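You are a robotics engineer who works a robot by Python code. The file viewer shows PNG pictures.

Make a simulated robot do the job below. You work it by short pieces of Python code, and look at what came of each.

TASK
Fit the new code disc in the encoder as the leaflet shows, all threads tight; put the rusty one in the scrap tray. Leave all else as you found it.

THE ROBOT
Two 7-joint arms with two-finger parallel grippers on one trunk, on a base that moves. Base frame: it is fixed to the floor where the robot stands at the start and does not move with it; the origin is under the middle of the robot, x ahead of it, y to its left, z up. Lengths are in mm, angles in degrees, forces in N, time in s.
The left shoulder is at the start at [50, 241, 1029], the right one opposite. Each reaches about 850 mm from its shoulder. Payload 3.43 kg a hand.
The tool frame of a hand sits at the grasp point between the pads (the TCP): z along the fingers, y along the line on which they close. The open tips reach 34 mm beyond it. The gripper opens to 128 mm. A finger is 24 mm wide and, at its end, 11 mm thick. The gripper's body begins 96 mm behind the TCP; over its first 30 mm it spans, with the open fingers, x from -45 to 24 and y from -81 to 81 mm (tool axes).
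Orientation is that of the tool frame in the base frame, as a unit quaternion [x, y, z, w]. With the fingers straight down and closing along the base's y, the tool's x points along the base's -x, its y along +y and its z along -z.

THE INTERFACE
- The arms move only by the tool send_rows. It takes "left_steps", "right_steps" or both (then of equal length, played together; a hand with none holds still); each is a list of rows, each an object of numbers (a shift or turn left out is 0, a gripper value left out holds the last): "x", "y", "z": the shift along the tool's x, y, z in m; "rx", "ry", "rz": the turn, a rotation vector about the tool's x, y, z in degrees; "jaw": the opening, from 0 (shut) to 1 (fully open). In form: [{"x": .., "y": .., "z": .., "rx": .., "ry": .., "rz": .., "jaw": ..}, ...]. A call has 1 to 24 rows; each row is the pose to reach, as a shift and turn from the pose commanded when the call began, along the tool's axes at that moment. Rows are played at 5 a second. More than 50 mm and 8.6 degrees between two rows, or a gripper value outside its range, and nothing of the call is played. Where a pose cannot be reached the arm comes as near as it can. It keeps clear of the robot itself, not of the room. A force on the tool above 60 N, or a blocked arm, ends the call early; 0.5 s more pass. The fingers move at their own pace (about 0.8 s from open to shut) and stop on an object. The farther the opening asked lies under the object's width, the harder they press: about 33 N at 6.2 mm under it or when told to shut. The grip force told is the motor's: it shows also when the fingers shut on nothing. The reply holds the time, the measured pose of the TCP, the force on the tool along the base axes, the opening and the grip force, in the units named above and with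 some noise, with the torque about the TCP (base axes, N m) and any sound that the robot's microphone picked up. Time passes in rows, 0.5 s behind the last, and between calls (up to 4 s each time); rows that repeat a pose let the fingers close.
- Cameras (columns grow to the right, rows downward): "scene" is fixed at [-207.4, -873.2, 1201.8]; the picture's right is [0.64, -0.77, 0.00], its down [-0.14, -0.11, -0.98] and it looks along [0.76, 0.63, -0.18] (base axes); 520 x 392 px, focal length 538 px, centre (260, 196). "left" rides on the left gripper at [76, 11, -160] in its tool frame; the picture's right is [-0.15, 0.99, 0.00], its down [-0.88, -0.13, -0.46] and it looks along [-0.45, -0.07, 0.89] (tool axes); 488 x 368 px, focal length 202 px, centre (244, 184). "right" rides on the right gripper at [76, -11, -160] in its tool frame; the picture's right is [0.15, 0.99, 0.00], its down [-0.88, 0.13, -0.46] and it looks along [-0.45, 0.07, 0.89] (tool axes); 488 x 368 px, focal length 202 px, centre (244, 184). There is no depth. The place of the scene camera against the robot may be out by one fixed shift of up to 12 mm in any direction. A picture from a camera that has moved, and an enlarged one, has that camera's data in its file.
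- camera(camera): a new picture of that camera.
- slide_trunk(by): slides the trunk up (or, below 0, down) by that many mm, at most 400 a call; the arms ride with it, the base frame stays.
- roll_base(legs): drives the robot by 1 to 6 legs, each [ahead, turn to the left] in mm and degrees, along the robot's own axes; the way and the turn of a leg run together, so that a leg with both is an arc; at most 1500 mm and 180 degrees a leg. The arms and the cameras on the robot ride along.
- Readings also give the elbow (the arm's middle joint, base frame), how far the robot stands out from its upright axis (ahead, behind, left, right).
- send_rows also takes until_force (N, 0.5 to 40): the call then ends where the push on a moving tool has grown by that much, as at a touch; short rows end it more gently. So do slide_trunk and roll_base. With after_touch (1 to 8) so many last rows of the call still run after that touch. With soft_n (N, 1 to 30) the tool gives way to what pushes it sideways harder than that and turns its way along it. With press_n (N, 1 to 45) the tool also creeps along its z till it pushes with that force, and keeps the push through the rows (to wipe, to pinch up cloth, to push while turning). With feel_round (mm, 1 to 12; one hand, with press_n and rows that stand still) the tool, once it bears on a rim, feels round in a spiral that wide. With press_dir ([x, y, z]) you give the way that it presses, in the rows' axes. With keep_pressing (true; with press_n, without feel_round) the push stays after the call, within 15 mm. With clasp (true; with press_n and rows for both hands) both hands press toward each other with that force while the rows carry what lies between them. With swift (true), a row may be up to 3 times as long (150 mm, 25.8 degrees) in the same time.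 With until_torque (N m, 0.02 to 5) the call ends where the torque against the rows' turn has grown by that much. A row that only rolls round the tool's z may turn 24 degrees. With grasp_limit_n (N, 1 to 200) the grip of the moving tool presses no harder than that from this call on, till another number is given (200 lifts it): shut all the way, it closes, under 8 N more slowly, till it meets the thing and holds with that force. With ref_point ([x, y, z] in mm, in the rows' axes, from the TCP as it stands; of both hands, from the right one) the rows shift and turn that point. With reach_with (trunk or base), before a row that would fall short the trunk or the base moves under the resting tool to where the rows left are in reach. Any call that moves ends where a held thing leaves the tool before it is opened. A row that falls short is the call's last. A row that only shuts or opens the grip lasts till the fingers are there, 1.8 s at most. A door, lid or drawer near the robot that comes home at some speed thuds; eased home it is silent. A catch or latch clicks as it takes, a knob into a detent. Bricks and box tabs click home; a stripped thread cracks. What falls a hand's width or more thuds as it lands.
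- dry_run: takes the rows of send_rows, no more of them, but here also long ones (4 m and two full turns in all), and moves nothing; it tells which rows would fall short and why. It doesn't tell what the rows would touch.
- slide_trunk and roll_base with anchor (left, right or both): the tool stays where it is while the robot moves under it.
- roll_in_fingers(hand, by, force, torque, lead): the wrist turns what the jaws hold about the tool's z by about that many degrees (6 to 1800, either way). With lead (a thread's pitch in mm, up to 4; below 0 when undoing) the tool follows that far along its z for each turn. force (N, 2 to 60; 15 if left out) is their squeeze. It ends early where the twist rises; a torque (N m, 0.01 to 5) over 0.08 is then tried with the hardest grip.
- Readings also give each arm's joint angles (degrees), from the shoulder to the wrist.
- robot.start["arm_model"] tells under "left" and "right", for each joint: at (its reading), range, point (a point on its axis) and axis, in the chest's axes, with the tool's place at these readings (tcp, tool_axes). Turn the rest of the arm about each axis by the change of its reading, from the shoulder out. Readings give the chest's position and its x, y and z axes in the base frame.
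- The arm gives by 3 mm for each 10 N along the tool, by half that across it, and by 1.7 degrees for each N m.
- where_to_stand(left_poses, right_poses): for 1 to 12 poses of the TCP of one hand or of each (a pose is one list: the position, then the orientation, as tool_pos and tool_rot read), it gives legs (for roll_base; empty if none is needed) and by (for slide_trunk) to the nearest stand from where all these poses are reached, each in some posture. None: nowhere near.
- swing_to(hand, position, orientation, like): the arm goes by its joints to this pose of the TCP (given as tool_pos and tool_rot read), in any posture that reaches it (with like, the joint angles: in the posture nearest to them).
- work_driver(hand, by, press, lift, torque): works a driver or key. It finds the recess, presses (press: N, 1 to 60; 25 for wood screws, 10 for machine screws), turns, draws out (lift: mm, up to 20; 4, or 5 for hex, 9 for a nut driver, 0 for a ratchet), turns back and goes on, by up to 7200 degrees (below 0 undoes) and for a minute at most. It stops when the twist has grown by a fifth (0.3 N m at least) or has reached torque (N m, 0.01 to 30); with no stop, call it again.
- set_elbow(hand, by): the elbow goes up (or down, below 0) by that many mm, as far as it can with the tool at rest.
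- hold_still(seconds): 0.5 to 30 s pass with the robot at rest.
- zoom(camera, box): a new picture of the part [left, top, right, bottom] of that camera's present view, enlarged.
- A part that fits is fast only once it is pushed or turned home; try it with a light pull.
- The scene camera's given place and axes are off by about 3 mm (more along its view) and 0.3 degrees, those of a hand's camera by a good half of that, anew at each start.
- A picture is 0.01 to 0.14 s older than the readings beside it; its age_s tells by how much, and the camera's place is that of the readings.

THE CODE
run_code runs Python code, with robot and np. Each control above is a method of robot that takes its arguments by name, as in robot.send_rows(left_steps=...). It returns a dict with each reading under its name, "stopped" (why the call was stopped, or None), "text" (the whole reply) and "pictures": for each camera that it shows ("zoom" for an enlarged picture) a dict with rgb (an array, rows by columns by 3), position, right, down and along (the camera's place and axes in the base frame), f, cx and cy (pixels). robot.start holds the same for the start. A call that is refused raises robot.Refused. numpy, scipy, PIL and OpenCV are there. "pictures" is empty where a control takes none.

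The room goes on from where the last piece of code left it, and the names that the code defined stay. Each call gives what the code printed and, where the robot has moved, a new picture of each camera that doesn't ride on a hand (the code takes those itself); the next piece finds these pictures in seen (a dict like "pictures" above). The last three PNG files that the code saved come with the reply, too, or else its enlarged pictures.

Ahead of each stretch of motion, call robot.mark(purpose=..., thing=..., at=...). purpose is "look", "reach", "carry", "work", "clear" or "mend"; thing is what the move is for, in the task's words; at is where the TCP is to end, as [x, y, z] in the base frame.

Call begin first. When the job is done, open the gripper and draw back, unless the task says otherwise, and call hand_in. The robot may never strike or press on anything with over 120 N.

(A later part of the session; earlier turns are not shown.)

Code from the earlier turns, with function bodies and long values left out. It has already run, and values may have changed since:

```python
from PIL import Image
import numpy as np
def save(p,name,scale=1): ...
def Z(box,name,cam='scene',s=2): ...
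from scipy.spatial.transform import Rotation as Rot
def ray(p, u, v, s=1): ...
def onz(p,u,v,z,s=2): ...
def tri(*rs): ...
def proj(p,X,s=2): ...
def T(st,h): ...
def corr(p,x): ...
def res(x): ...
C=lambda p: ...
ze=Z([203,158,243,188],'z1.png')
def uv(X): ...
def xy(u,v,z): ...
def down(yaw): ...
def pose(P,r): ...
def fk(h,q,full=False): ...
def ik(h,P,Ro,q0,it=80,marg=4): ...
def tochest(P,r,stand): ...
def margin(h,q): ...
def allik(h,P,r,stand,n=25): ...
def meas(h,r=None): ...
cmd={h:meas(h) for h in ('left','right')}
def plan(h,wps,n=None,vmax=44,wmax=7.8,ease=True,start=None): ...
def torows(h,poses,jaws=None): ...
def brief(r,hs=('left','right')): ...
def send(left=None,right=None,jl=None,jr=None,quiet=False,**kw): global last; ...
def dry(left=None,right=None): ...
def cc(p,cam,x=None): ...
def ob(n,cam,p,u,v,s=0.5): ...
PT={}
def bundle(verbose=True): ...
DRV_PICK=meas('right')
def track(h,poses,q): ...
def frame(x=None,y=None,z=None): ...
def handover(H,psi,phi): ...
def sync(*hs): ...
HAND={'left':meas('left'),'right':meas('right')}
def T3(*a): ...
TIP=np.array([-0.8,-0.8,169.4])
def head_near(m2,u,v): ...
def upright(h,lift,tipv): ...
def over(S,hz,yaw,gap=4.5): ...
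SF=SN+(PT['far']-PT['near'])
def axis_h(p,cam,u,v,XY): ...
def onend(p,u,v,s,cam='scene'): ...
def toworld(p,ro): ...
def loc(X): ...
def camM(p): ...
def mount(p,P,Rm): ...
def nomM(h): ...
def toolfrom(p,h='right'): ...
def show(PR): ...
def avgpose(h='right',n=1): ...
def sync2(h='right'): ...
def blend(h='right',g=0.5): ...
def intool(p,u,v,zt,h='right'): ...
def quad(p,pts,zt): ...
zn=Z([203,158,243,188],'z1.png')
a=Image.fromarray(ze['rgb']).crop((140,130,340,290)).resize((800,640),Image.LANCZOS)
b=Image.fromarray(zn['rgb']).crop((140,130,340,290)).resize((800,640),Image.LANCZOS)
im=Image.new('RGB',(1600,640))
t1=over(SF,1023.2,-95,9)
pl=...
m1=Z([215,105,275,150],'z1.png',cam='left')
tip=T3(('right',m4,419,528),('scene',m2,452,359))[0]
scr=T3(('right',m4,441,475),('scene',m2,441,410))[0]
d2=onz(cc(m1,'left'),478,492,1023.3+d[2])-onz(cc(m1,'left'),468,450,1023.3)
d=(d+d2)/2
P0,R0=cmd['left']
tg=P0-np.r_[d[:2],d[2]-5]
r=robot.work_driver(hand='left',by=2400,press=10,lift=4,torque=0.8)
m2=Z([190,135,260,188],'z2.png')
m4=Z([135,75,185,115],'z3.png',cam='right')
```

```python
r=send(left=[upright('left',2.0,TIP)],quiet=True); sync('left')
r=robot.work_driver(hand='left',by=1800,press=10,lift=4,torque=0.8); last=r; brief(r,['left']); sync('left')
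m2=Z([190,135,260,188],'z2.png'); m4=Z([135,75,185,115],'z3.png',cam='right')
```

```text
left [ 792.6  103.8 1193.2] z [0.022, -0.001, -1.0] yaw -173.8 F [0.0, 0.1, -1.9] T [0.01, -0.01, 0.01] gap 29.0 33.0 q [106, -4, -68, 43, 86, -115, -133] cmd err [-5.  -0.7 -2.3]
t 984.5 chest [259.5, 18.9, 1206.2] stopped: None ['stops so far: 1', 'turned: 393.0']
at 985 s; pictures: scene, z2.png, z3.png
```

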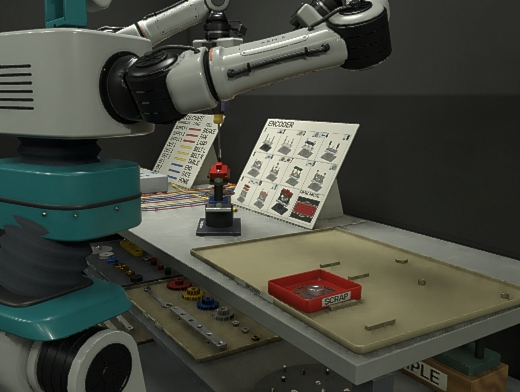

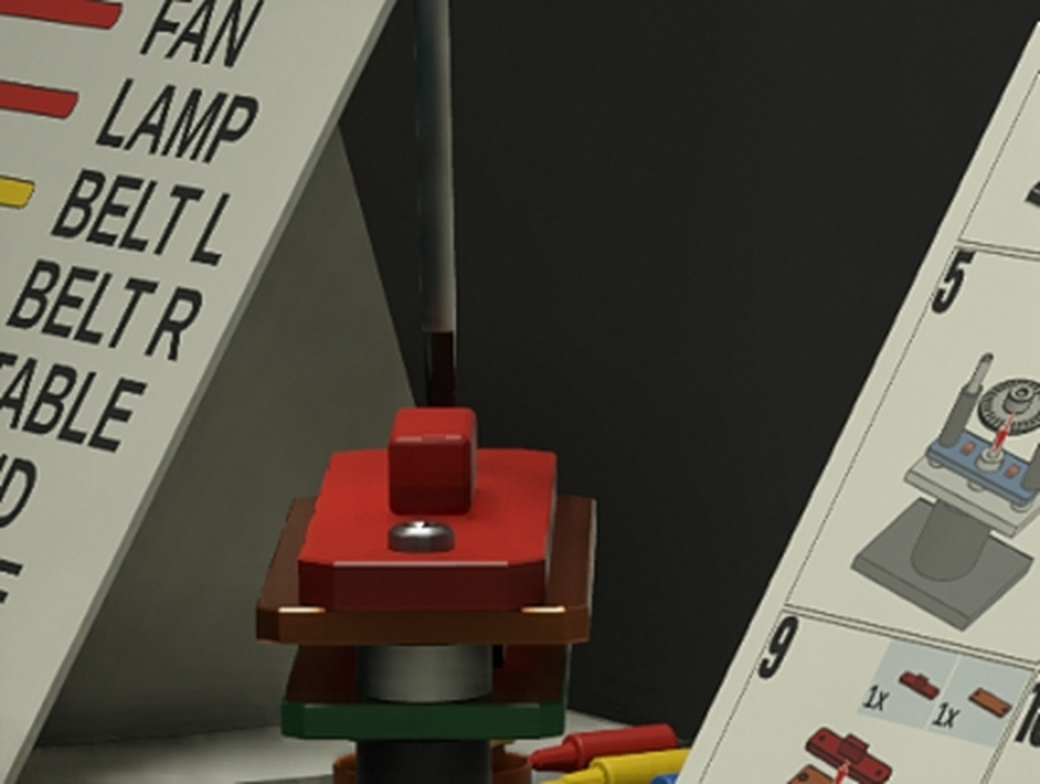

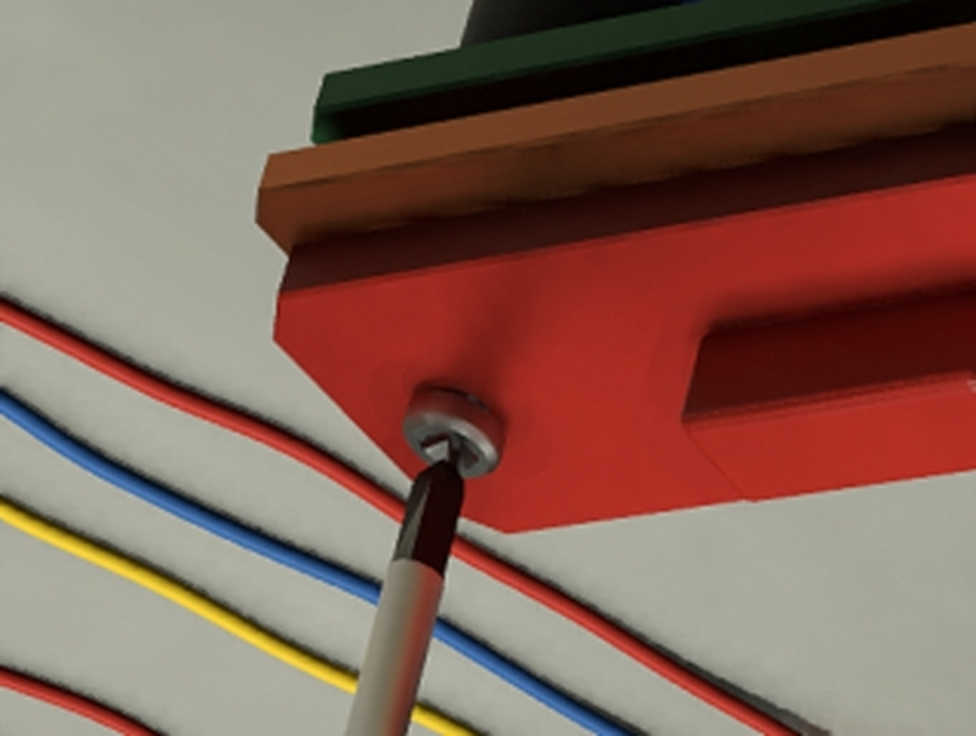

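```python
r=robot.work_driver(hand='left',by=1440,press=10,lift=4,torque=0.8); last=r; brief(r,['left']); sync('left')
m2=Z([190,135,260,188],'z2.png'); m4=Z([135,75,185,115],'z3.png',cam='right')
```

```text
left [ 793.7  105.9 1185.3] z [-0.005, 0.011, -1.0] yaw -68.0 F [-0.9, 0.1, -0.3] T [0.07, 0.08, 0.02] gap 29.0 32.9 q [109, -4, -76, 41, 93, -113, -28] cmd err [ 1.1  2.1 -7.9]
t 1020.0 chest [260.0, 17.5, 1204.0] stopped: the twist has grown ['stops so far: 1', 'turned: 632.0', 'stopped: the twist has grown']
at 1020 s; pictures: scene, z2.png, z3.png
```

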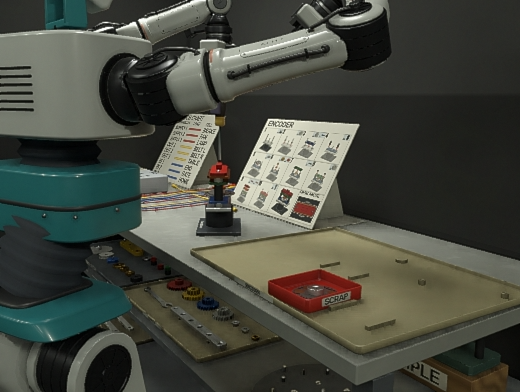

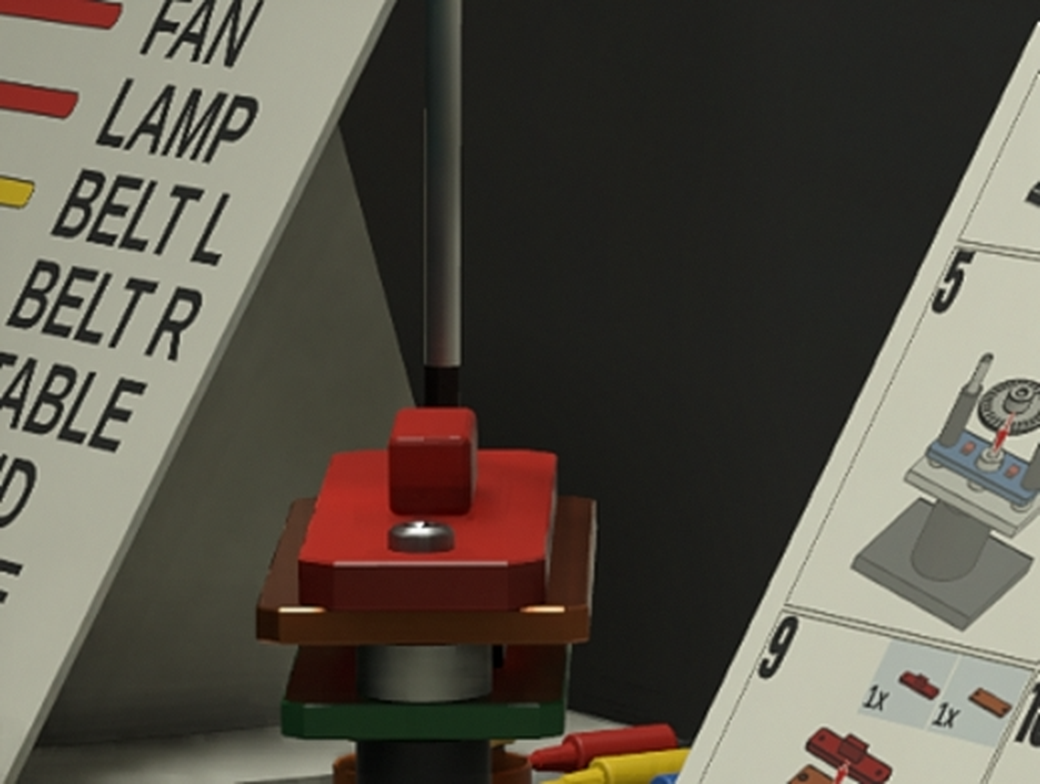

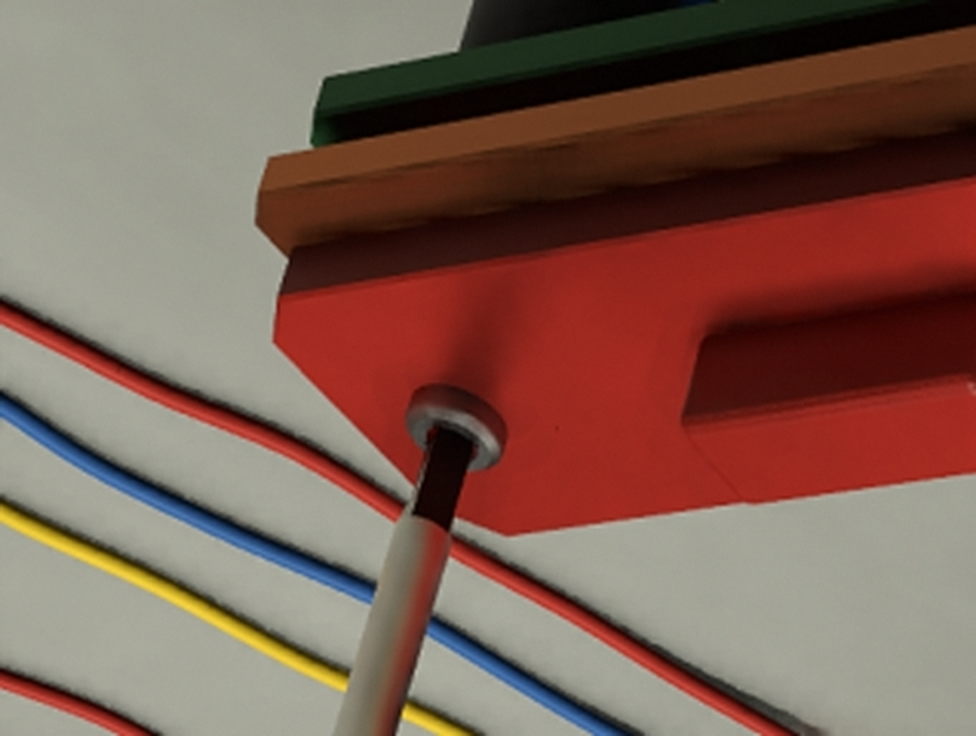

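```python
sync2('left'); P0,R0=cmd['left']
PLh,RLh=HAND['left']
robot.mark(purpose='carry',thing='screwdriver',at=[float(a) for a in PLh])
from scipy.spatial.transform import Slerp
sl=Slerp([0,1],Rot.concatenate([R0,RLh]))
pl=plan('left',[(P0+[0,0,14],R0),(P0+[-14,-10,36],sl(0.08)),(P0*0.4+PLh*0.6+[0,0,22],sl(0.6)),(PLh,RLh)],vmax=36)
print([np.round(p[0]+p[1].apply(TIP)).tolist() for p in pl]); dry(left=pl)
r=send(left=pl); print(show(avgpose('left')),show(HAND['left']))
k1=Z([170,60,370,260],'z1.png',cam='right'); k3=Z([200,40,380,176],'z3.png')
```

```text
[[792.0, 106.0, 1026.0], [781.0, 93.0, 1048.0], [763.0, 70.0, 1052.0], [749.0, 46.0, 1053.0], [736.0, 23.0, 1054.0], [725.0, -1.0, 1055.0], [716.0, -24.0, 1057.0], [707.0, -46.0, 1059.0], [700.0, -67.0, 1061.0], [694.0, -87.0, 1062.0], [689.0, -105.0, 1064.0], [685.0, -122.0, 1064.0], [682.0, -134.0, 1065.0], [681.0, -138.0, 1065.0]]
every row is in reach
left [ 638.9  -34.8 1191.5] z [0.243, -0.616, -0.749] yaw 20.5 F [-0.1, 0.2, -1.5] T [0.02, 0.0, 0.03] gap 29.0 33.5 q [107, 21, -76, 111, 100, -63, 107] cmd err [-0.8 -1.7  0.2]
t 1023.3 chest [260.0, 17.3, 1203.5] stopped: None ["left joints allow a turn about the tool's z of: [280.0, -100.0]", 'stops so far: 1']
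([638.8, -34.3, 1190.8], [0.2435, -0.6155, -0.7496], np.float64(20.59)) ([639.7, -33.1, 1191.3], [0.2406, -0.6165, -0.7497], np.float64(20.67))
at 1023 s; pictures: scene, z1.png, z3.png
```

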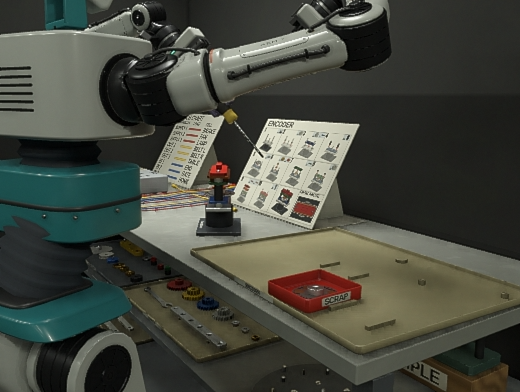

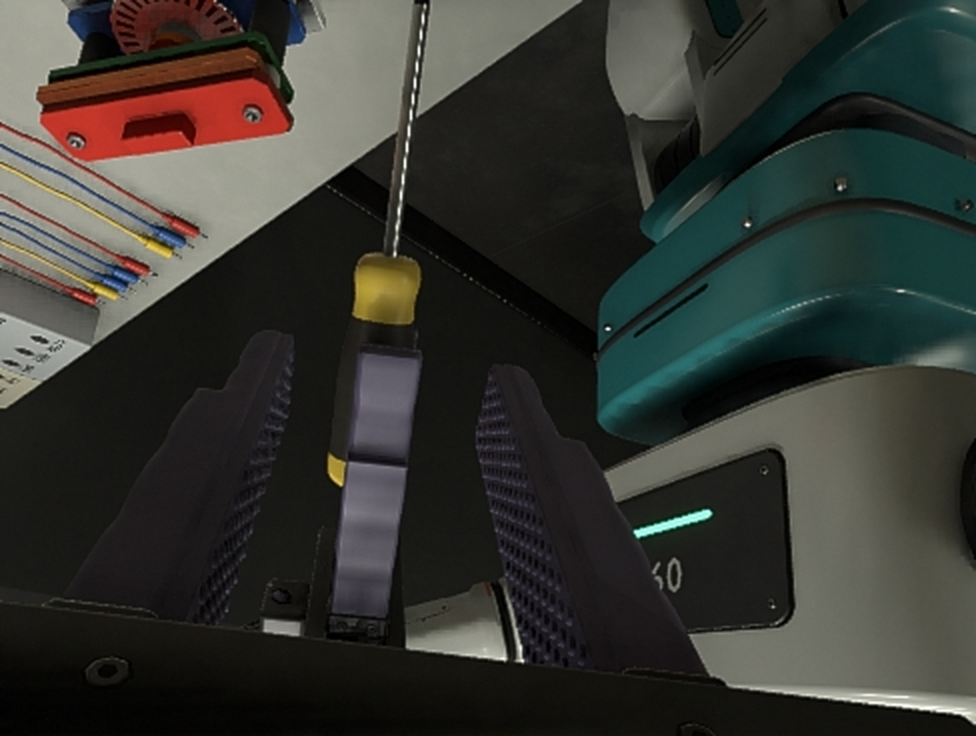

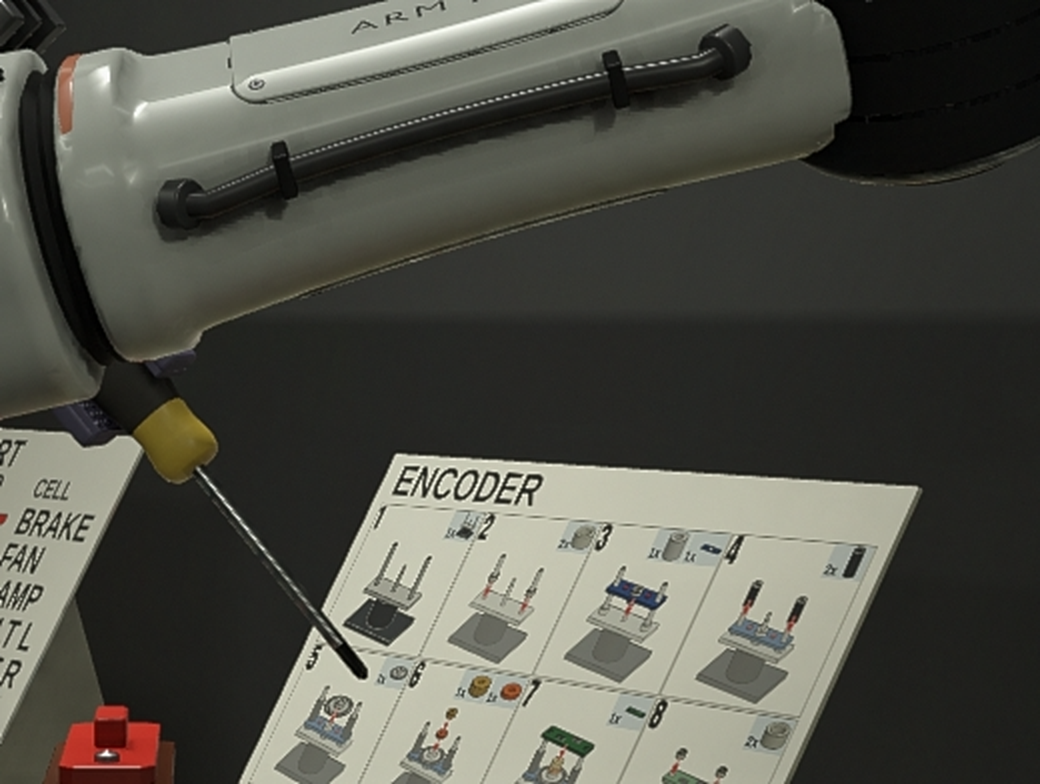

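```python
nk=T3(('right',k1,391,256),('scene',k3,197,468))[0]; print(nk,PT['neckH'])
blend('right',0.6)
Ph,Rh_=HAND['right']; tg=Ph+(nk-PT['neckH'])*0.8
robot.mark(purpose='reach',thing='screwdriver',at=[float(a) for a in tg])
pr=plan('right',[(tg,Rh_)],vmax=30)
r=send(right=pr+[pr[-1]],jr=list(np.linspace(52,44,len(pr)))+[0],grasp_limit_n=200); brief(r,['left'])
k1=Z([170,0,370,260],'z1.png',cam='right'); k2=Z([170,90,330,250],'z2.png',cam='left')
```

```text
[ 657.6  -72.4 1141.6] [ 656.8  -73.6 1141.2]
right [ 662.   -80.7 1169.8] z [-0.24, 0.669, -0.703] yaw 109.9 F [0.9, 1.8, 0.4] T [-0.06, -0.01, -0.03] gap 26.6 32.7 q [112, 64, -92, 107, -38, 78, 124] cmd err [ 1.5 -0.9 -0.4]
t 1026.0 chest [260.1, 17.4, 1203.5] stopped: None ["right joints allow a turn about the tool's z of: [50.0, -310.0]", 'stops so far: 1']
left [ 639.3  -34.6 1191.8] z [0.241, -0.618, -0.748] yaw 20.7 F [-1.1, -2.0, -0.7] T [0.0, 0.03, -0.09] gap 29.0 33.4 q [107, 22, -76, 110, 100, -63, 107] cmd err [-0.4 -1.5  0.5]
t 1026.0 chest [260.1, 17.4, 1203.5] stopped: None ["right joints allow a turn about the tool's z of: [50.0, -310.0]", 'stops so far: 1']
at 1026 s; pictures: scene, z1.png, z2.png
```

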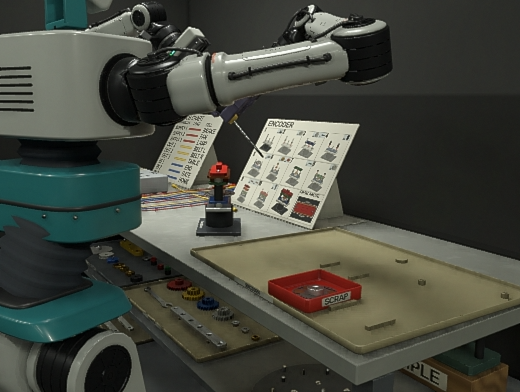

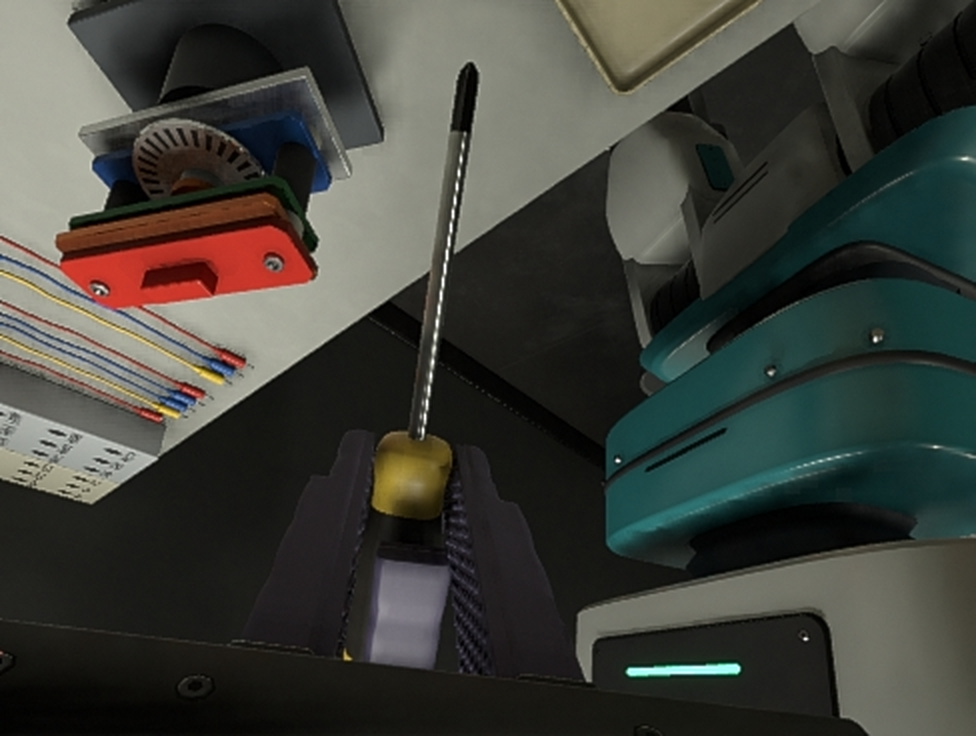

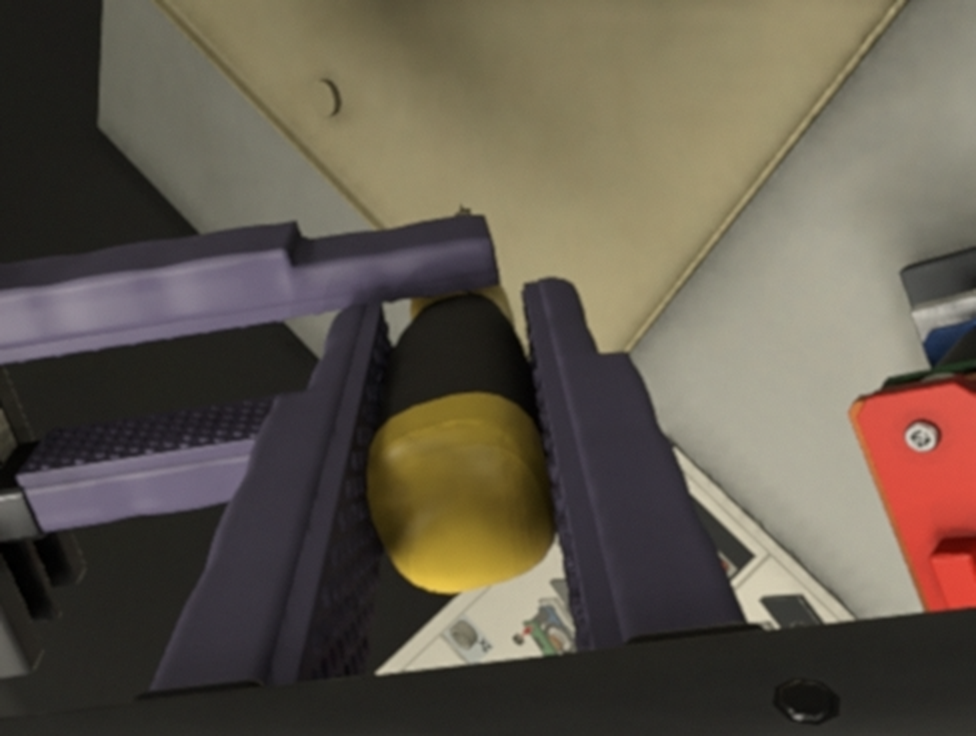

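```python
P0,R0=cmd['left']; bk=P0-R0.apply([0,0,105]); LEND=(bk+[-40,110,-5],R0)
robot.mark(purpose='clear',thing='screwdriver',at=[float(a) for a in LEND[0]])
pl=plan('left',[(P0-R0.apply([0,0,85]),R0),LEND],vmax=38)
r=send(left=[(P0,R0)]+pl,jl=[56]*3+list(np.linspace(56,90,len(pl)-2)))
blend('right',0.5)
Pd,Rd=DRV_PICK; Rd=down(-110.5)
robot.mark(purpose='carry',thing='screwdriver',at=[float(a) for a in Pd])
pr=plan('right',[(np.array([645,-330,1090.]),down(-190)*Rot.from_euler('y',-12,degrees=True)),(Pd+[0,2,65],down(-112)),(Pd+[0,0,13],Rd)],vmax=44)
print(len(pr)); dry(right=pr)
```

```text
left [ 571.9  143.4 1263.1] z [0.247, -0.62, -0.745] yaw 20.9 F [0.1, 0.7, 0.1] T [0.01, 0.01, 0.01] gap 89.8 0.0 q [108, 52, -58, 121, 123, -79, 94] cmd err [-2.5  1.8 -1.9]
t 1028.6 chest [259.6, 19.4, 1201.4] stopped: None ["left joints allow a turn about the tool's z of: [280.0, -90.0]", 'stops so far: 1']
21
every row is in reach
at 1029 s; pictures: scene
```

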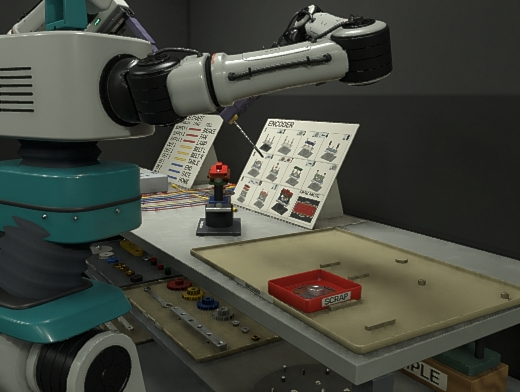

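```python
r=send(right=pr)
blend('right',0.5); P0,R0=cmd['right']; tg=Pd+[0,0,-4]
r=send(right=[(P0+(tg-P0)*t,Rd) for t in (0.2,0.38,0.5,0.6,0.7,0.8,0.9,1.0)],until_force=3)
o2=Z([340,215,490,330],'z2.png'); x=robot.camera(camera='right')['pictures']['right']; save(x,'R.png',2)
```

```text
right [ 638.4 -523.8  913.5] z [-0.001, 0.002, -1.0] yaw -110.2 F [0.3, 1.0, 0.2] T [0.0, 0.01, 0.03] gap 26.6 33.4 q [104, 103, -111, 97, -94, 83, -66] cmd err [ 0.1  0.3 -0.5]
t 1033.4 chest [259.8, 19.3, 1205.2] stopped: None ["right joints allow a turn about the tool's z of: [230.0, -100.0]", 'stops so far: 1']
right [ 639.2 -523.3  901.8] z [-0.001, -0.003, -1.0] yaw -110.6 F [0.2, -0.2, -0.2] T [-0.06, 0.04, -0.01] gap 26.6 32.8 q [103, 102, -112, 97, -94, 81, -66] cmd err [0. 0. 0.]
t 1035.7 chest [259.7, 19.4, 1205.2] stopped: stopped in row 8 (right hand): the force on the tool changed by as much as was asked; the commanded pose now lies on the row's line, as far along as the tool got ["right joints allow a turn about the tool's z of: [230.0, -100.0]", 'stops so far: 1', "stopped in row 8 (right hand): the force on the tool changed by as much as was asked; the commanded pose now lies on the row's line, as far along as the tool got"]
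at 1036 s; pictures: scene, z2.png, R.png
```

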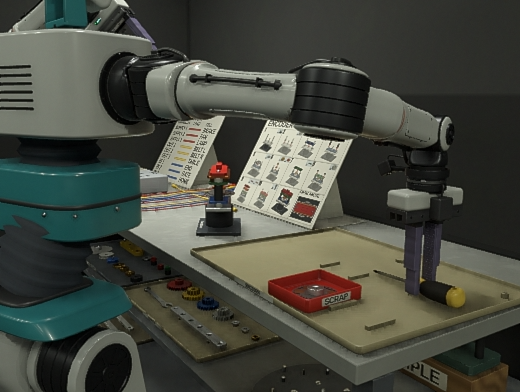

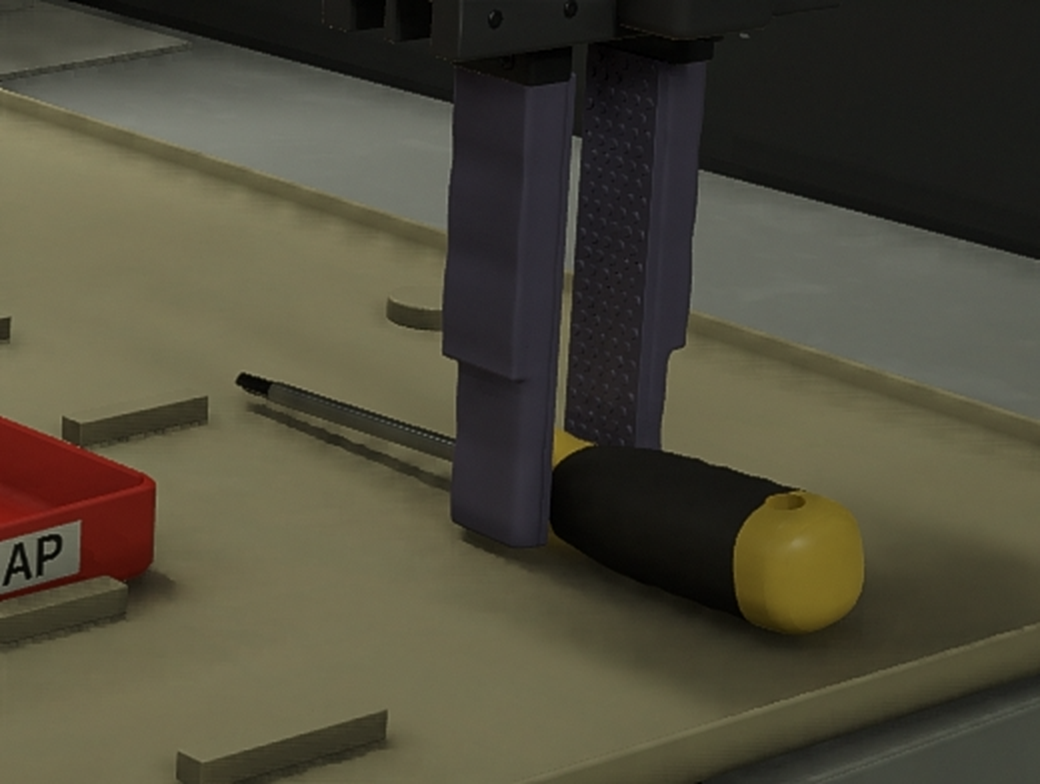

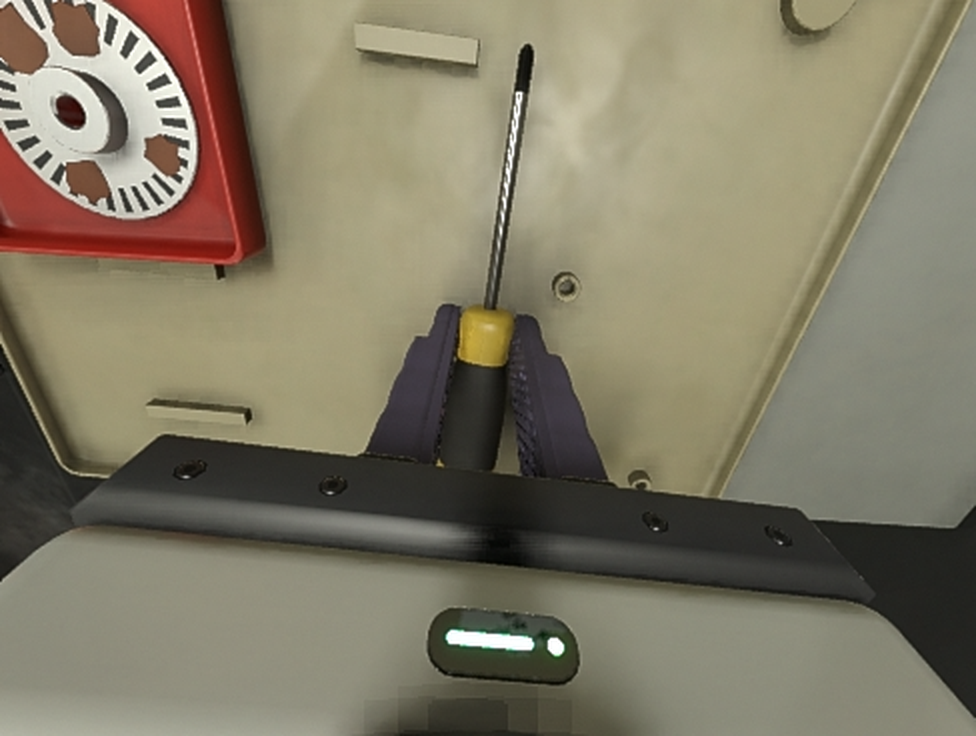

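```python
P0,R0=cmd['right']; up=P0+[-15,0,170]
robot.mark(purpose='clear',thing='screwdriver',at=[float(a) for a in up])
pr=plan('right',[(P0+[0,0,50],R0),(up,R0)],vmax=40)
r=send(right=[(P0,R0)]+pr,jr=[46,46,46]+list(np.linspace(50,100,len(pr)-2)))
f1=Z([175,158,265,240],'z1.png'); f2=Z([190,200,520,392],'z2.png'); f3=robot.camera(camera='left')['pictures']['left']; save(f3,'L.png',2)
```

```text
right [ 623.1 -525.  1068.5] z [0.001, -0.002, -1.0] yaw -110.8 F [0.4, -0.3, -0.2] T [0.0, 0.01, 0.03] gap 100.1 0.0 q [111, 102, -88, 98, -92, 113, -66] cmd err [-1.1 -1.7 -3.3]
t 1037.9 chest [259.8, 19.3, 1205.3] stopped: None ["right joints allow a turn about the tool's z of: [230.0, -100.0]", 'stops so far: 1']
at 1038 s; pictures: scene, z1.png, z2.png, L.png
```

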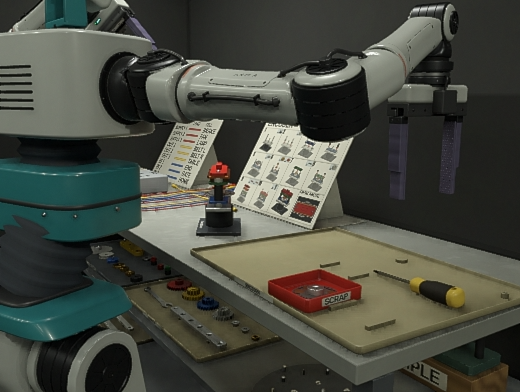

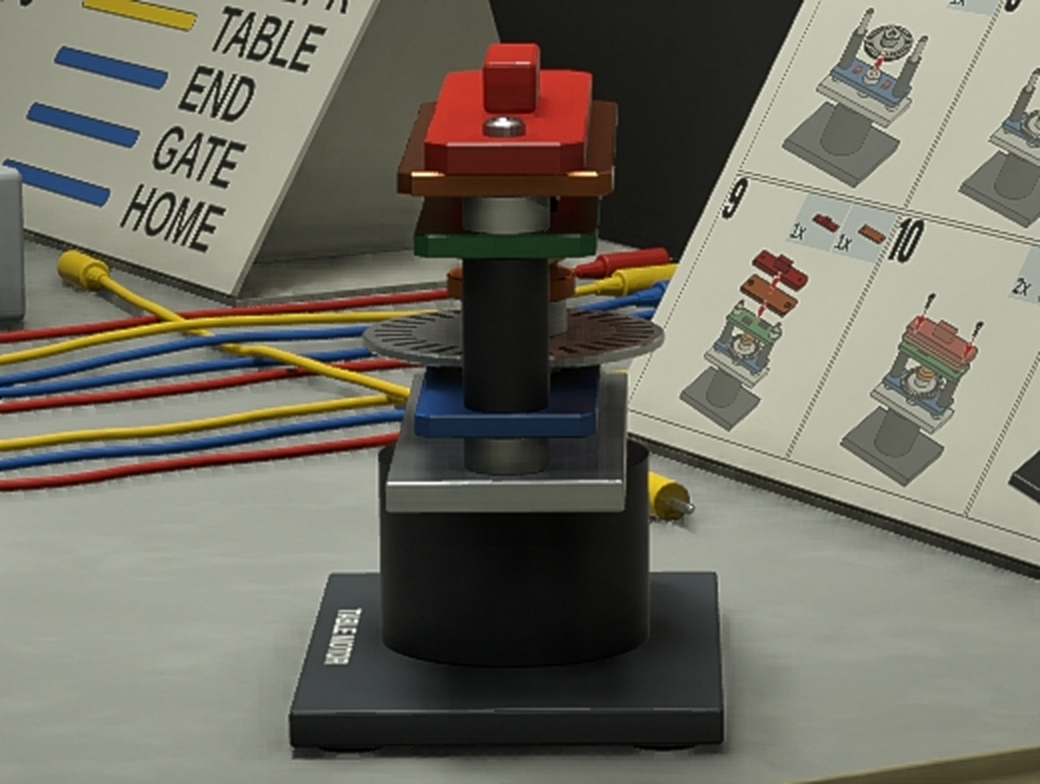

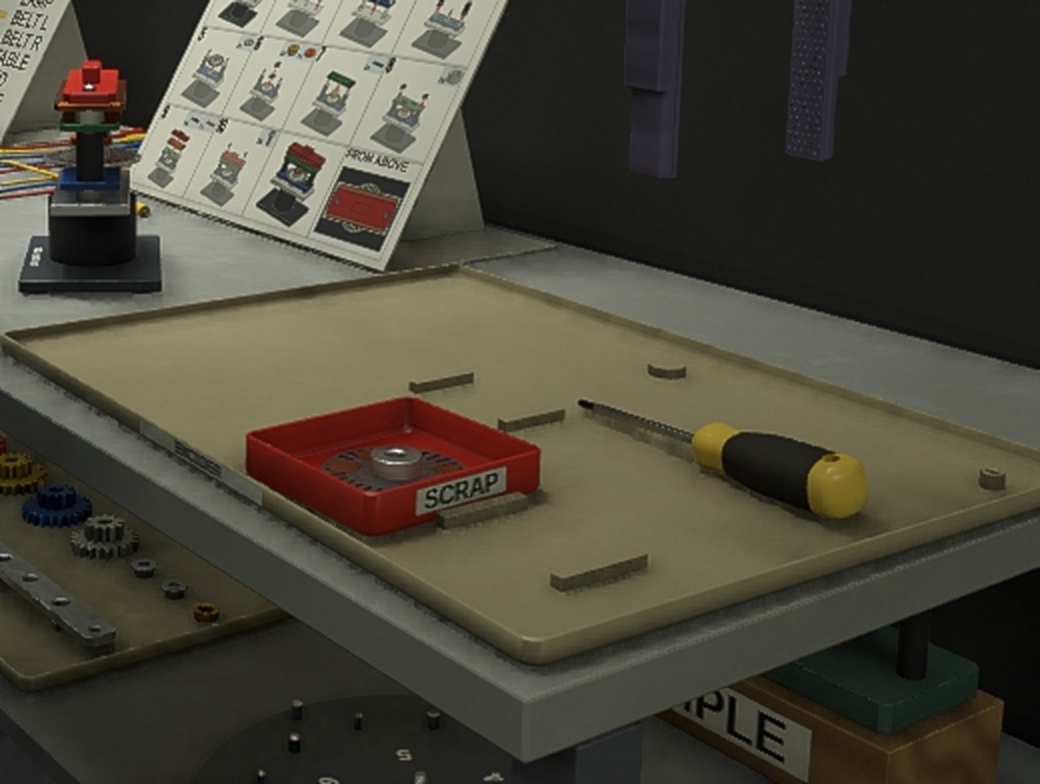

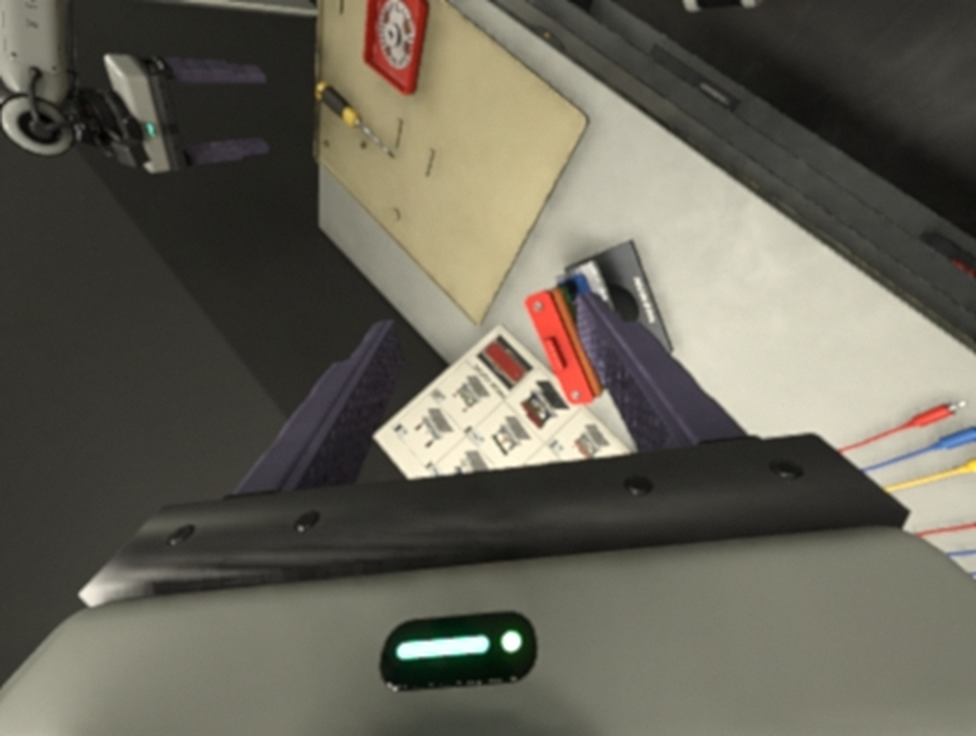

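Request:
hand_in()

```text
Handed in.
```

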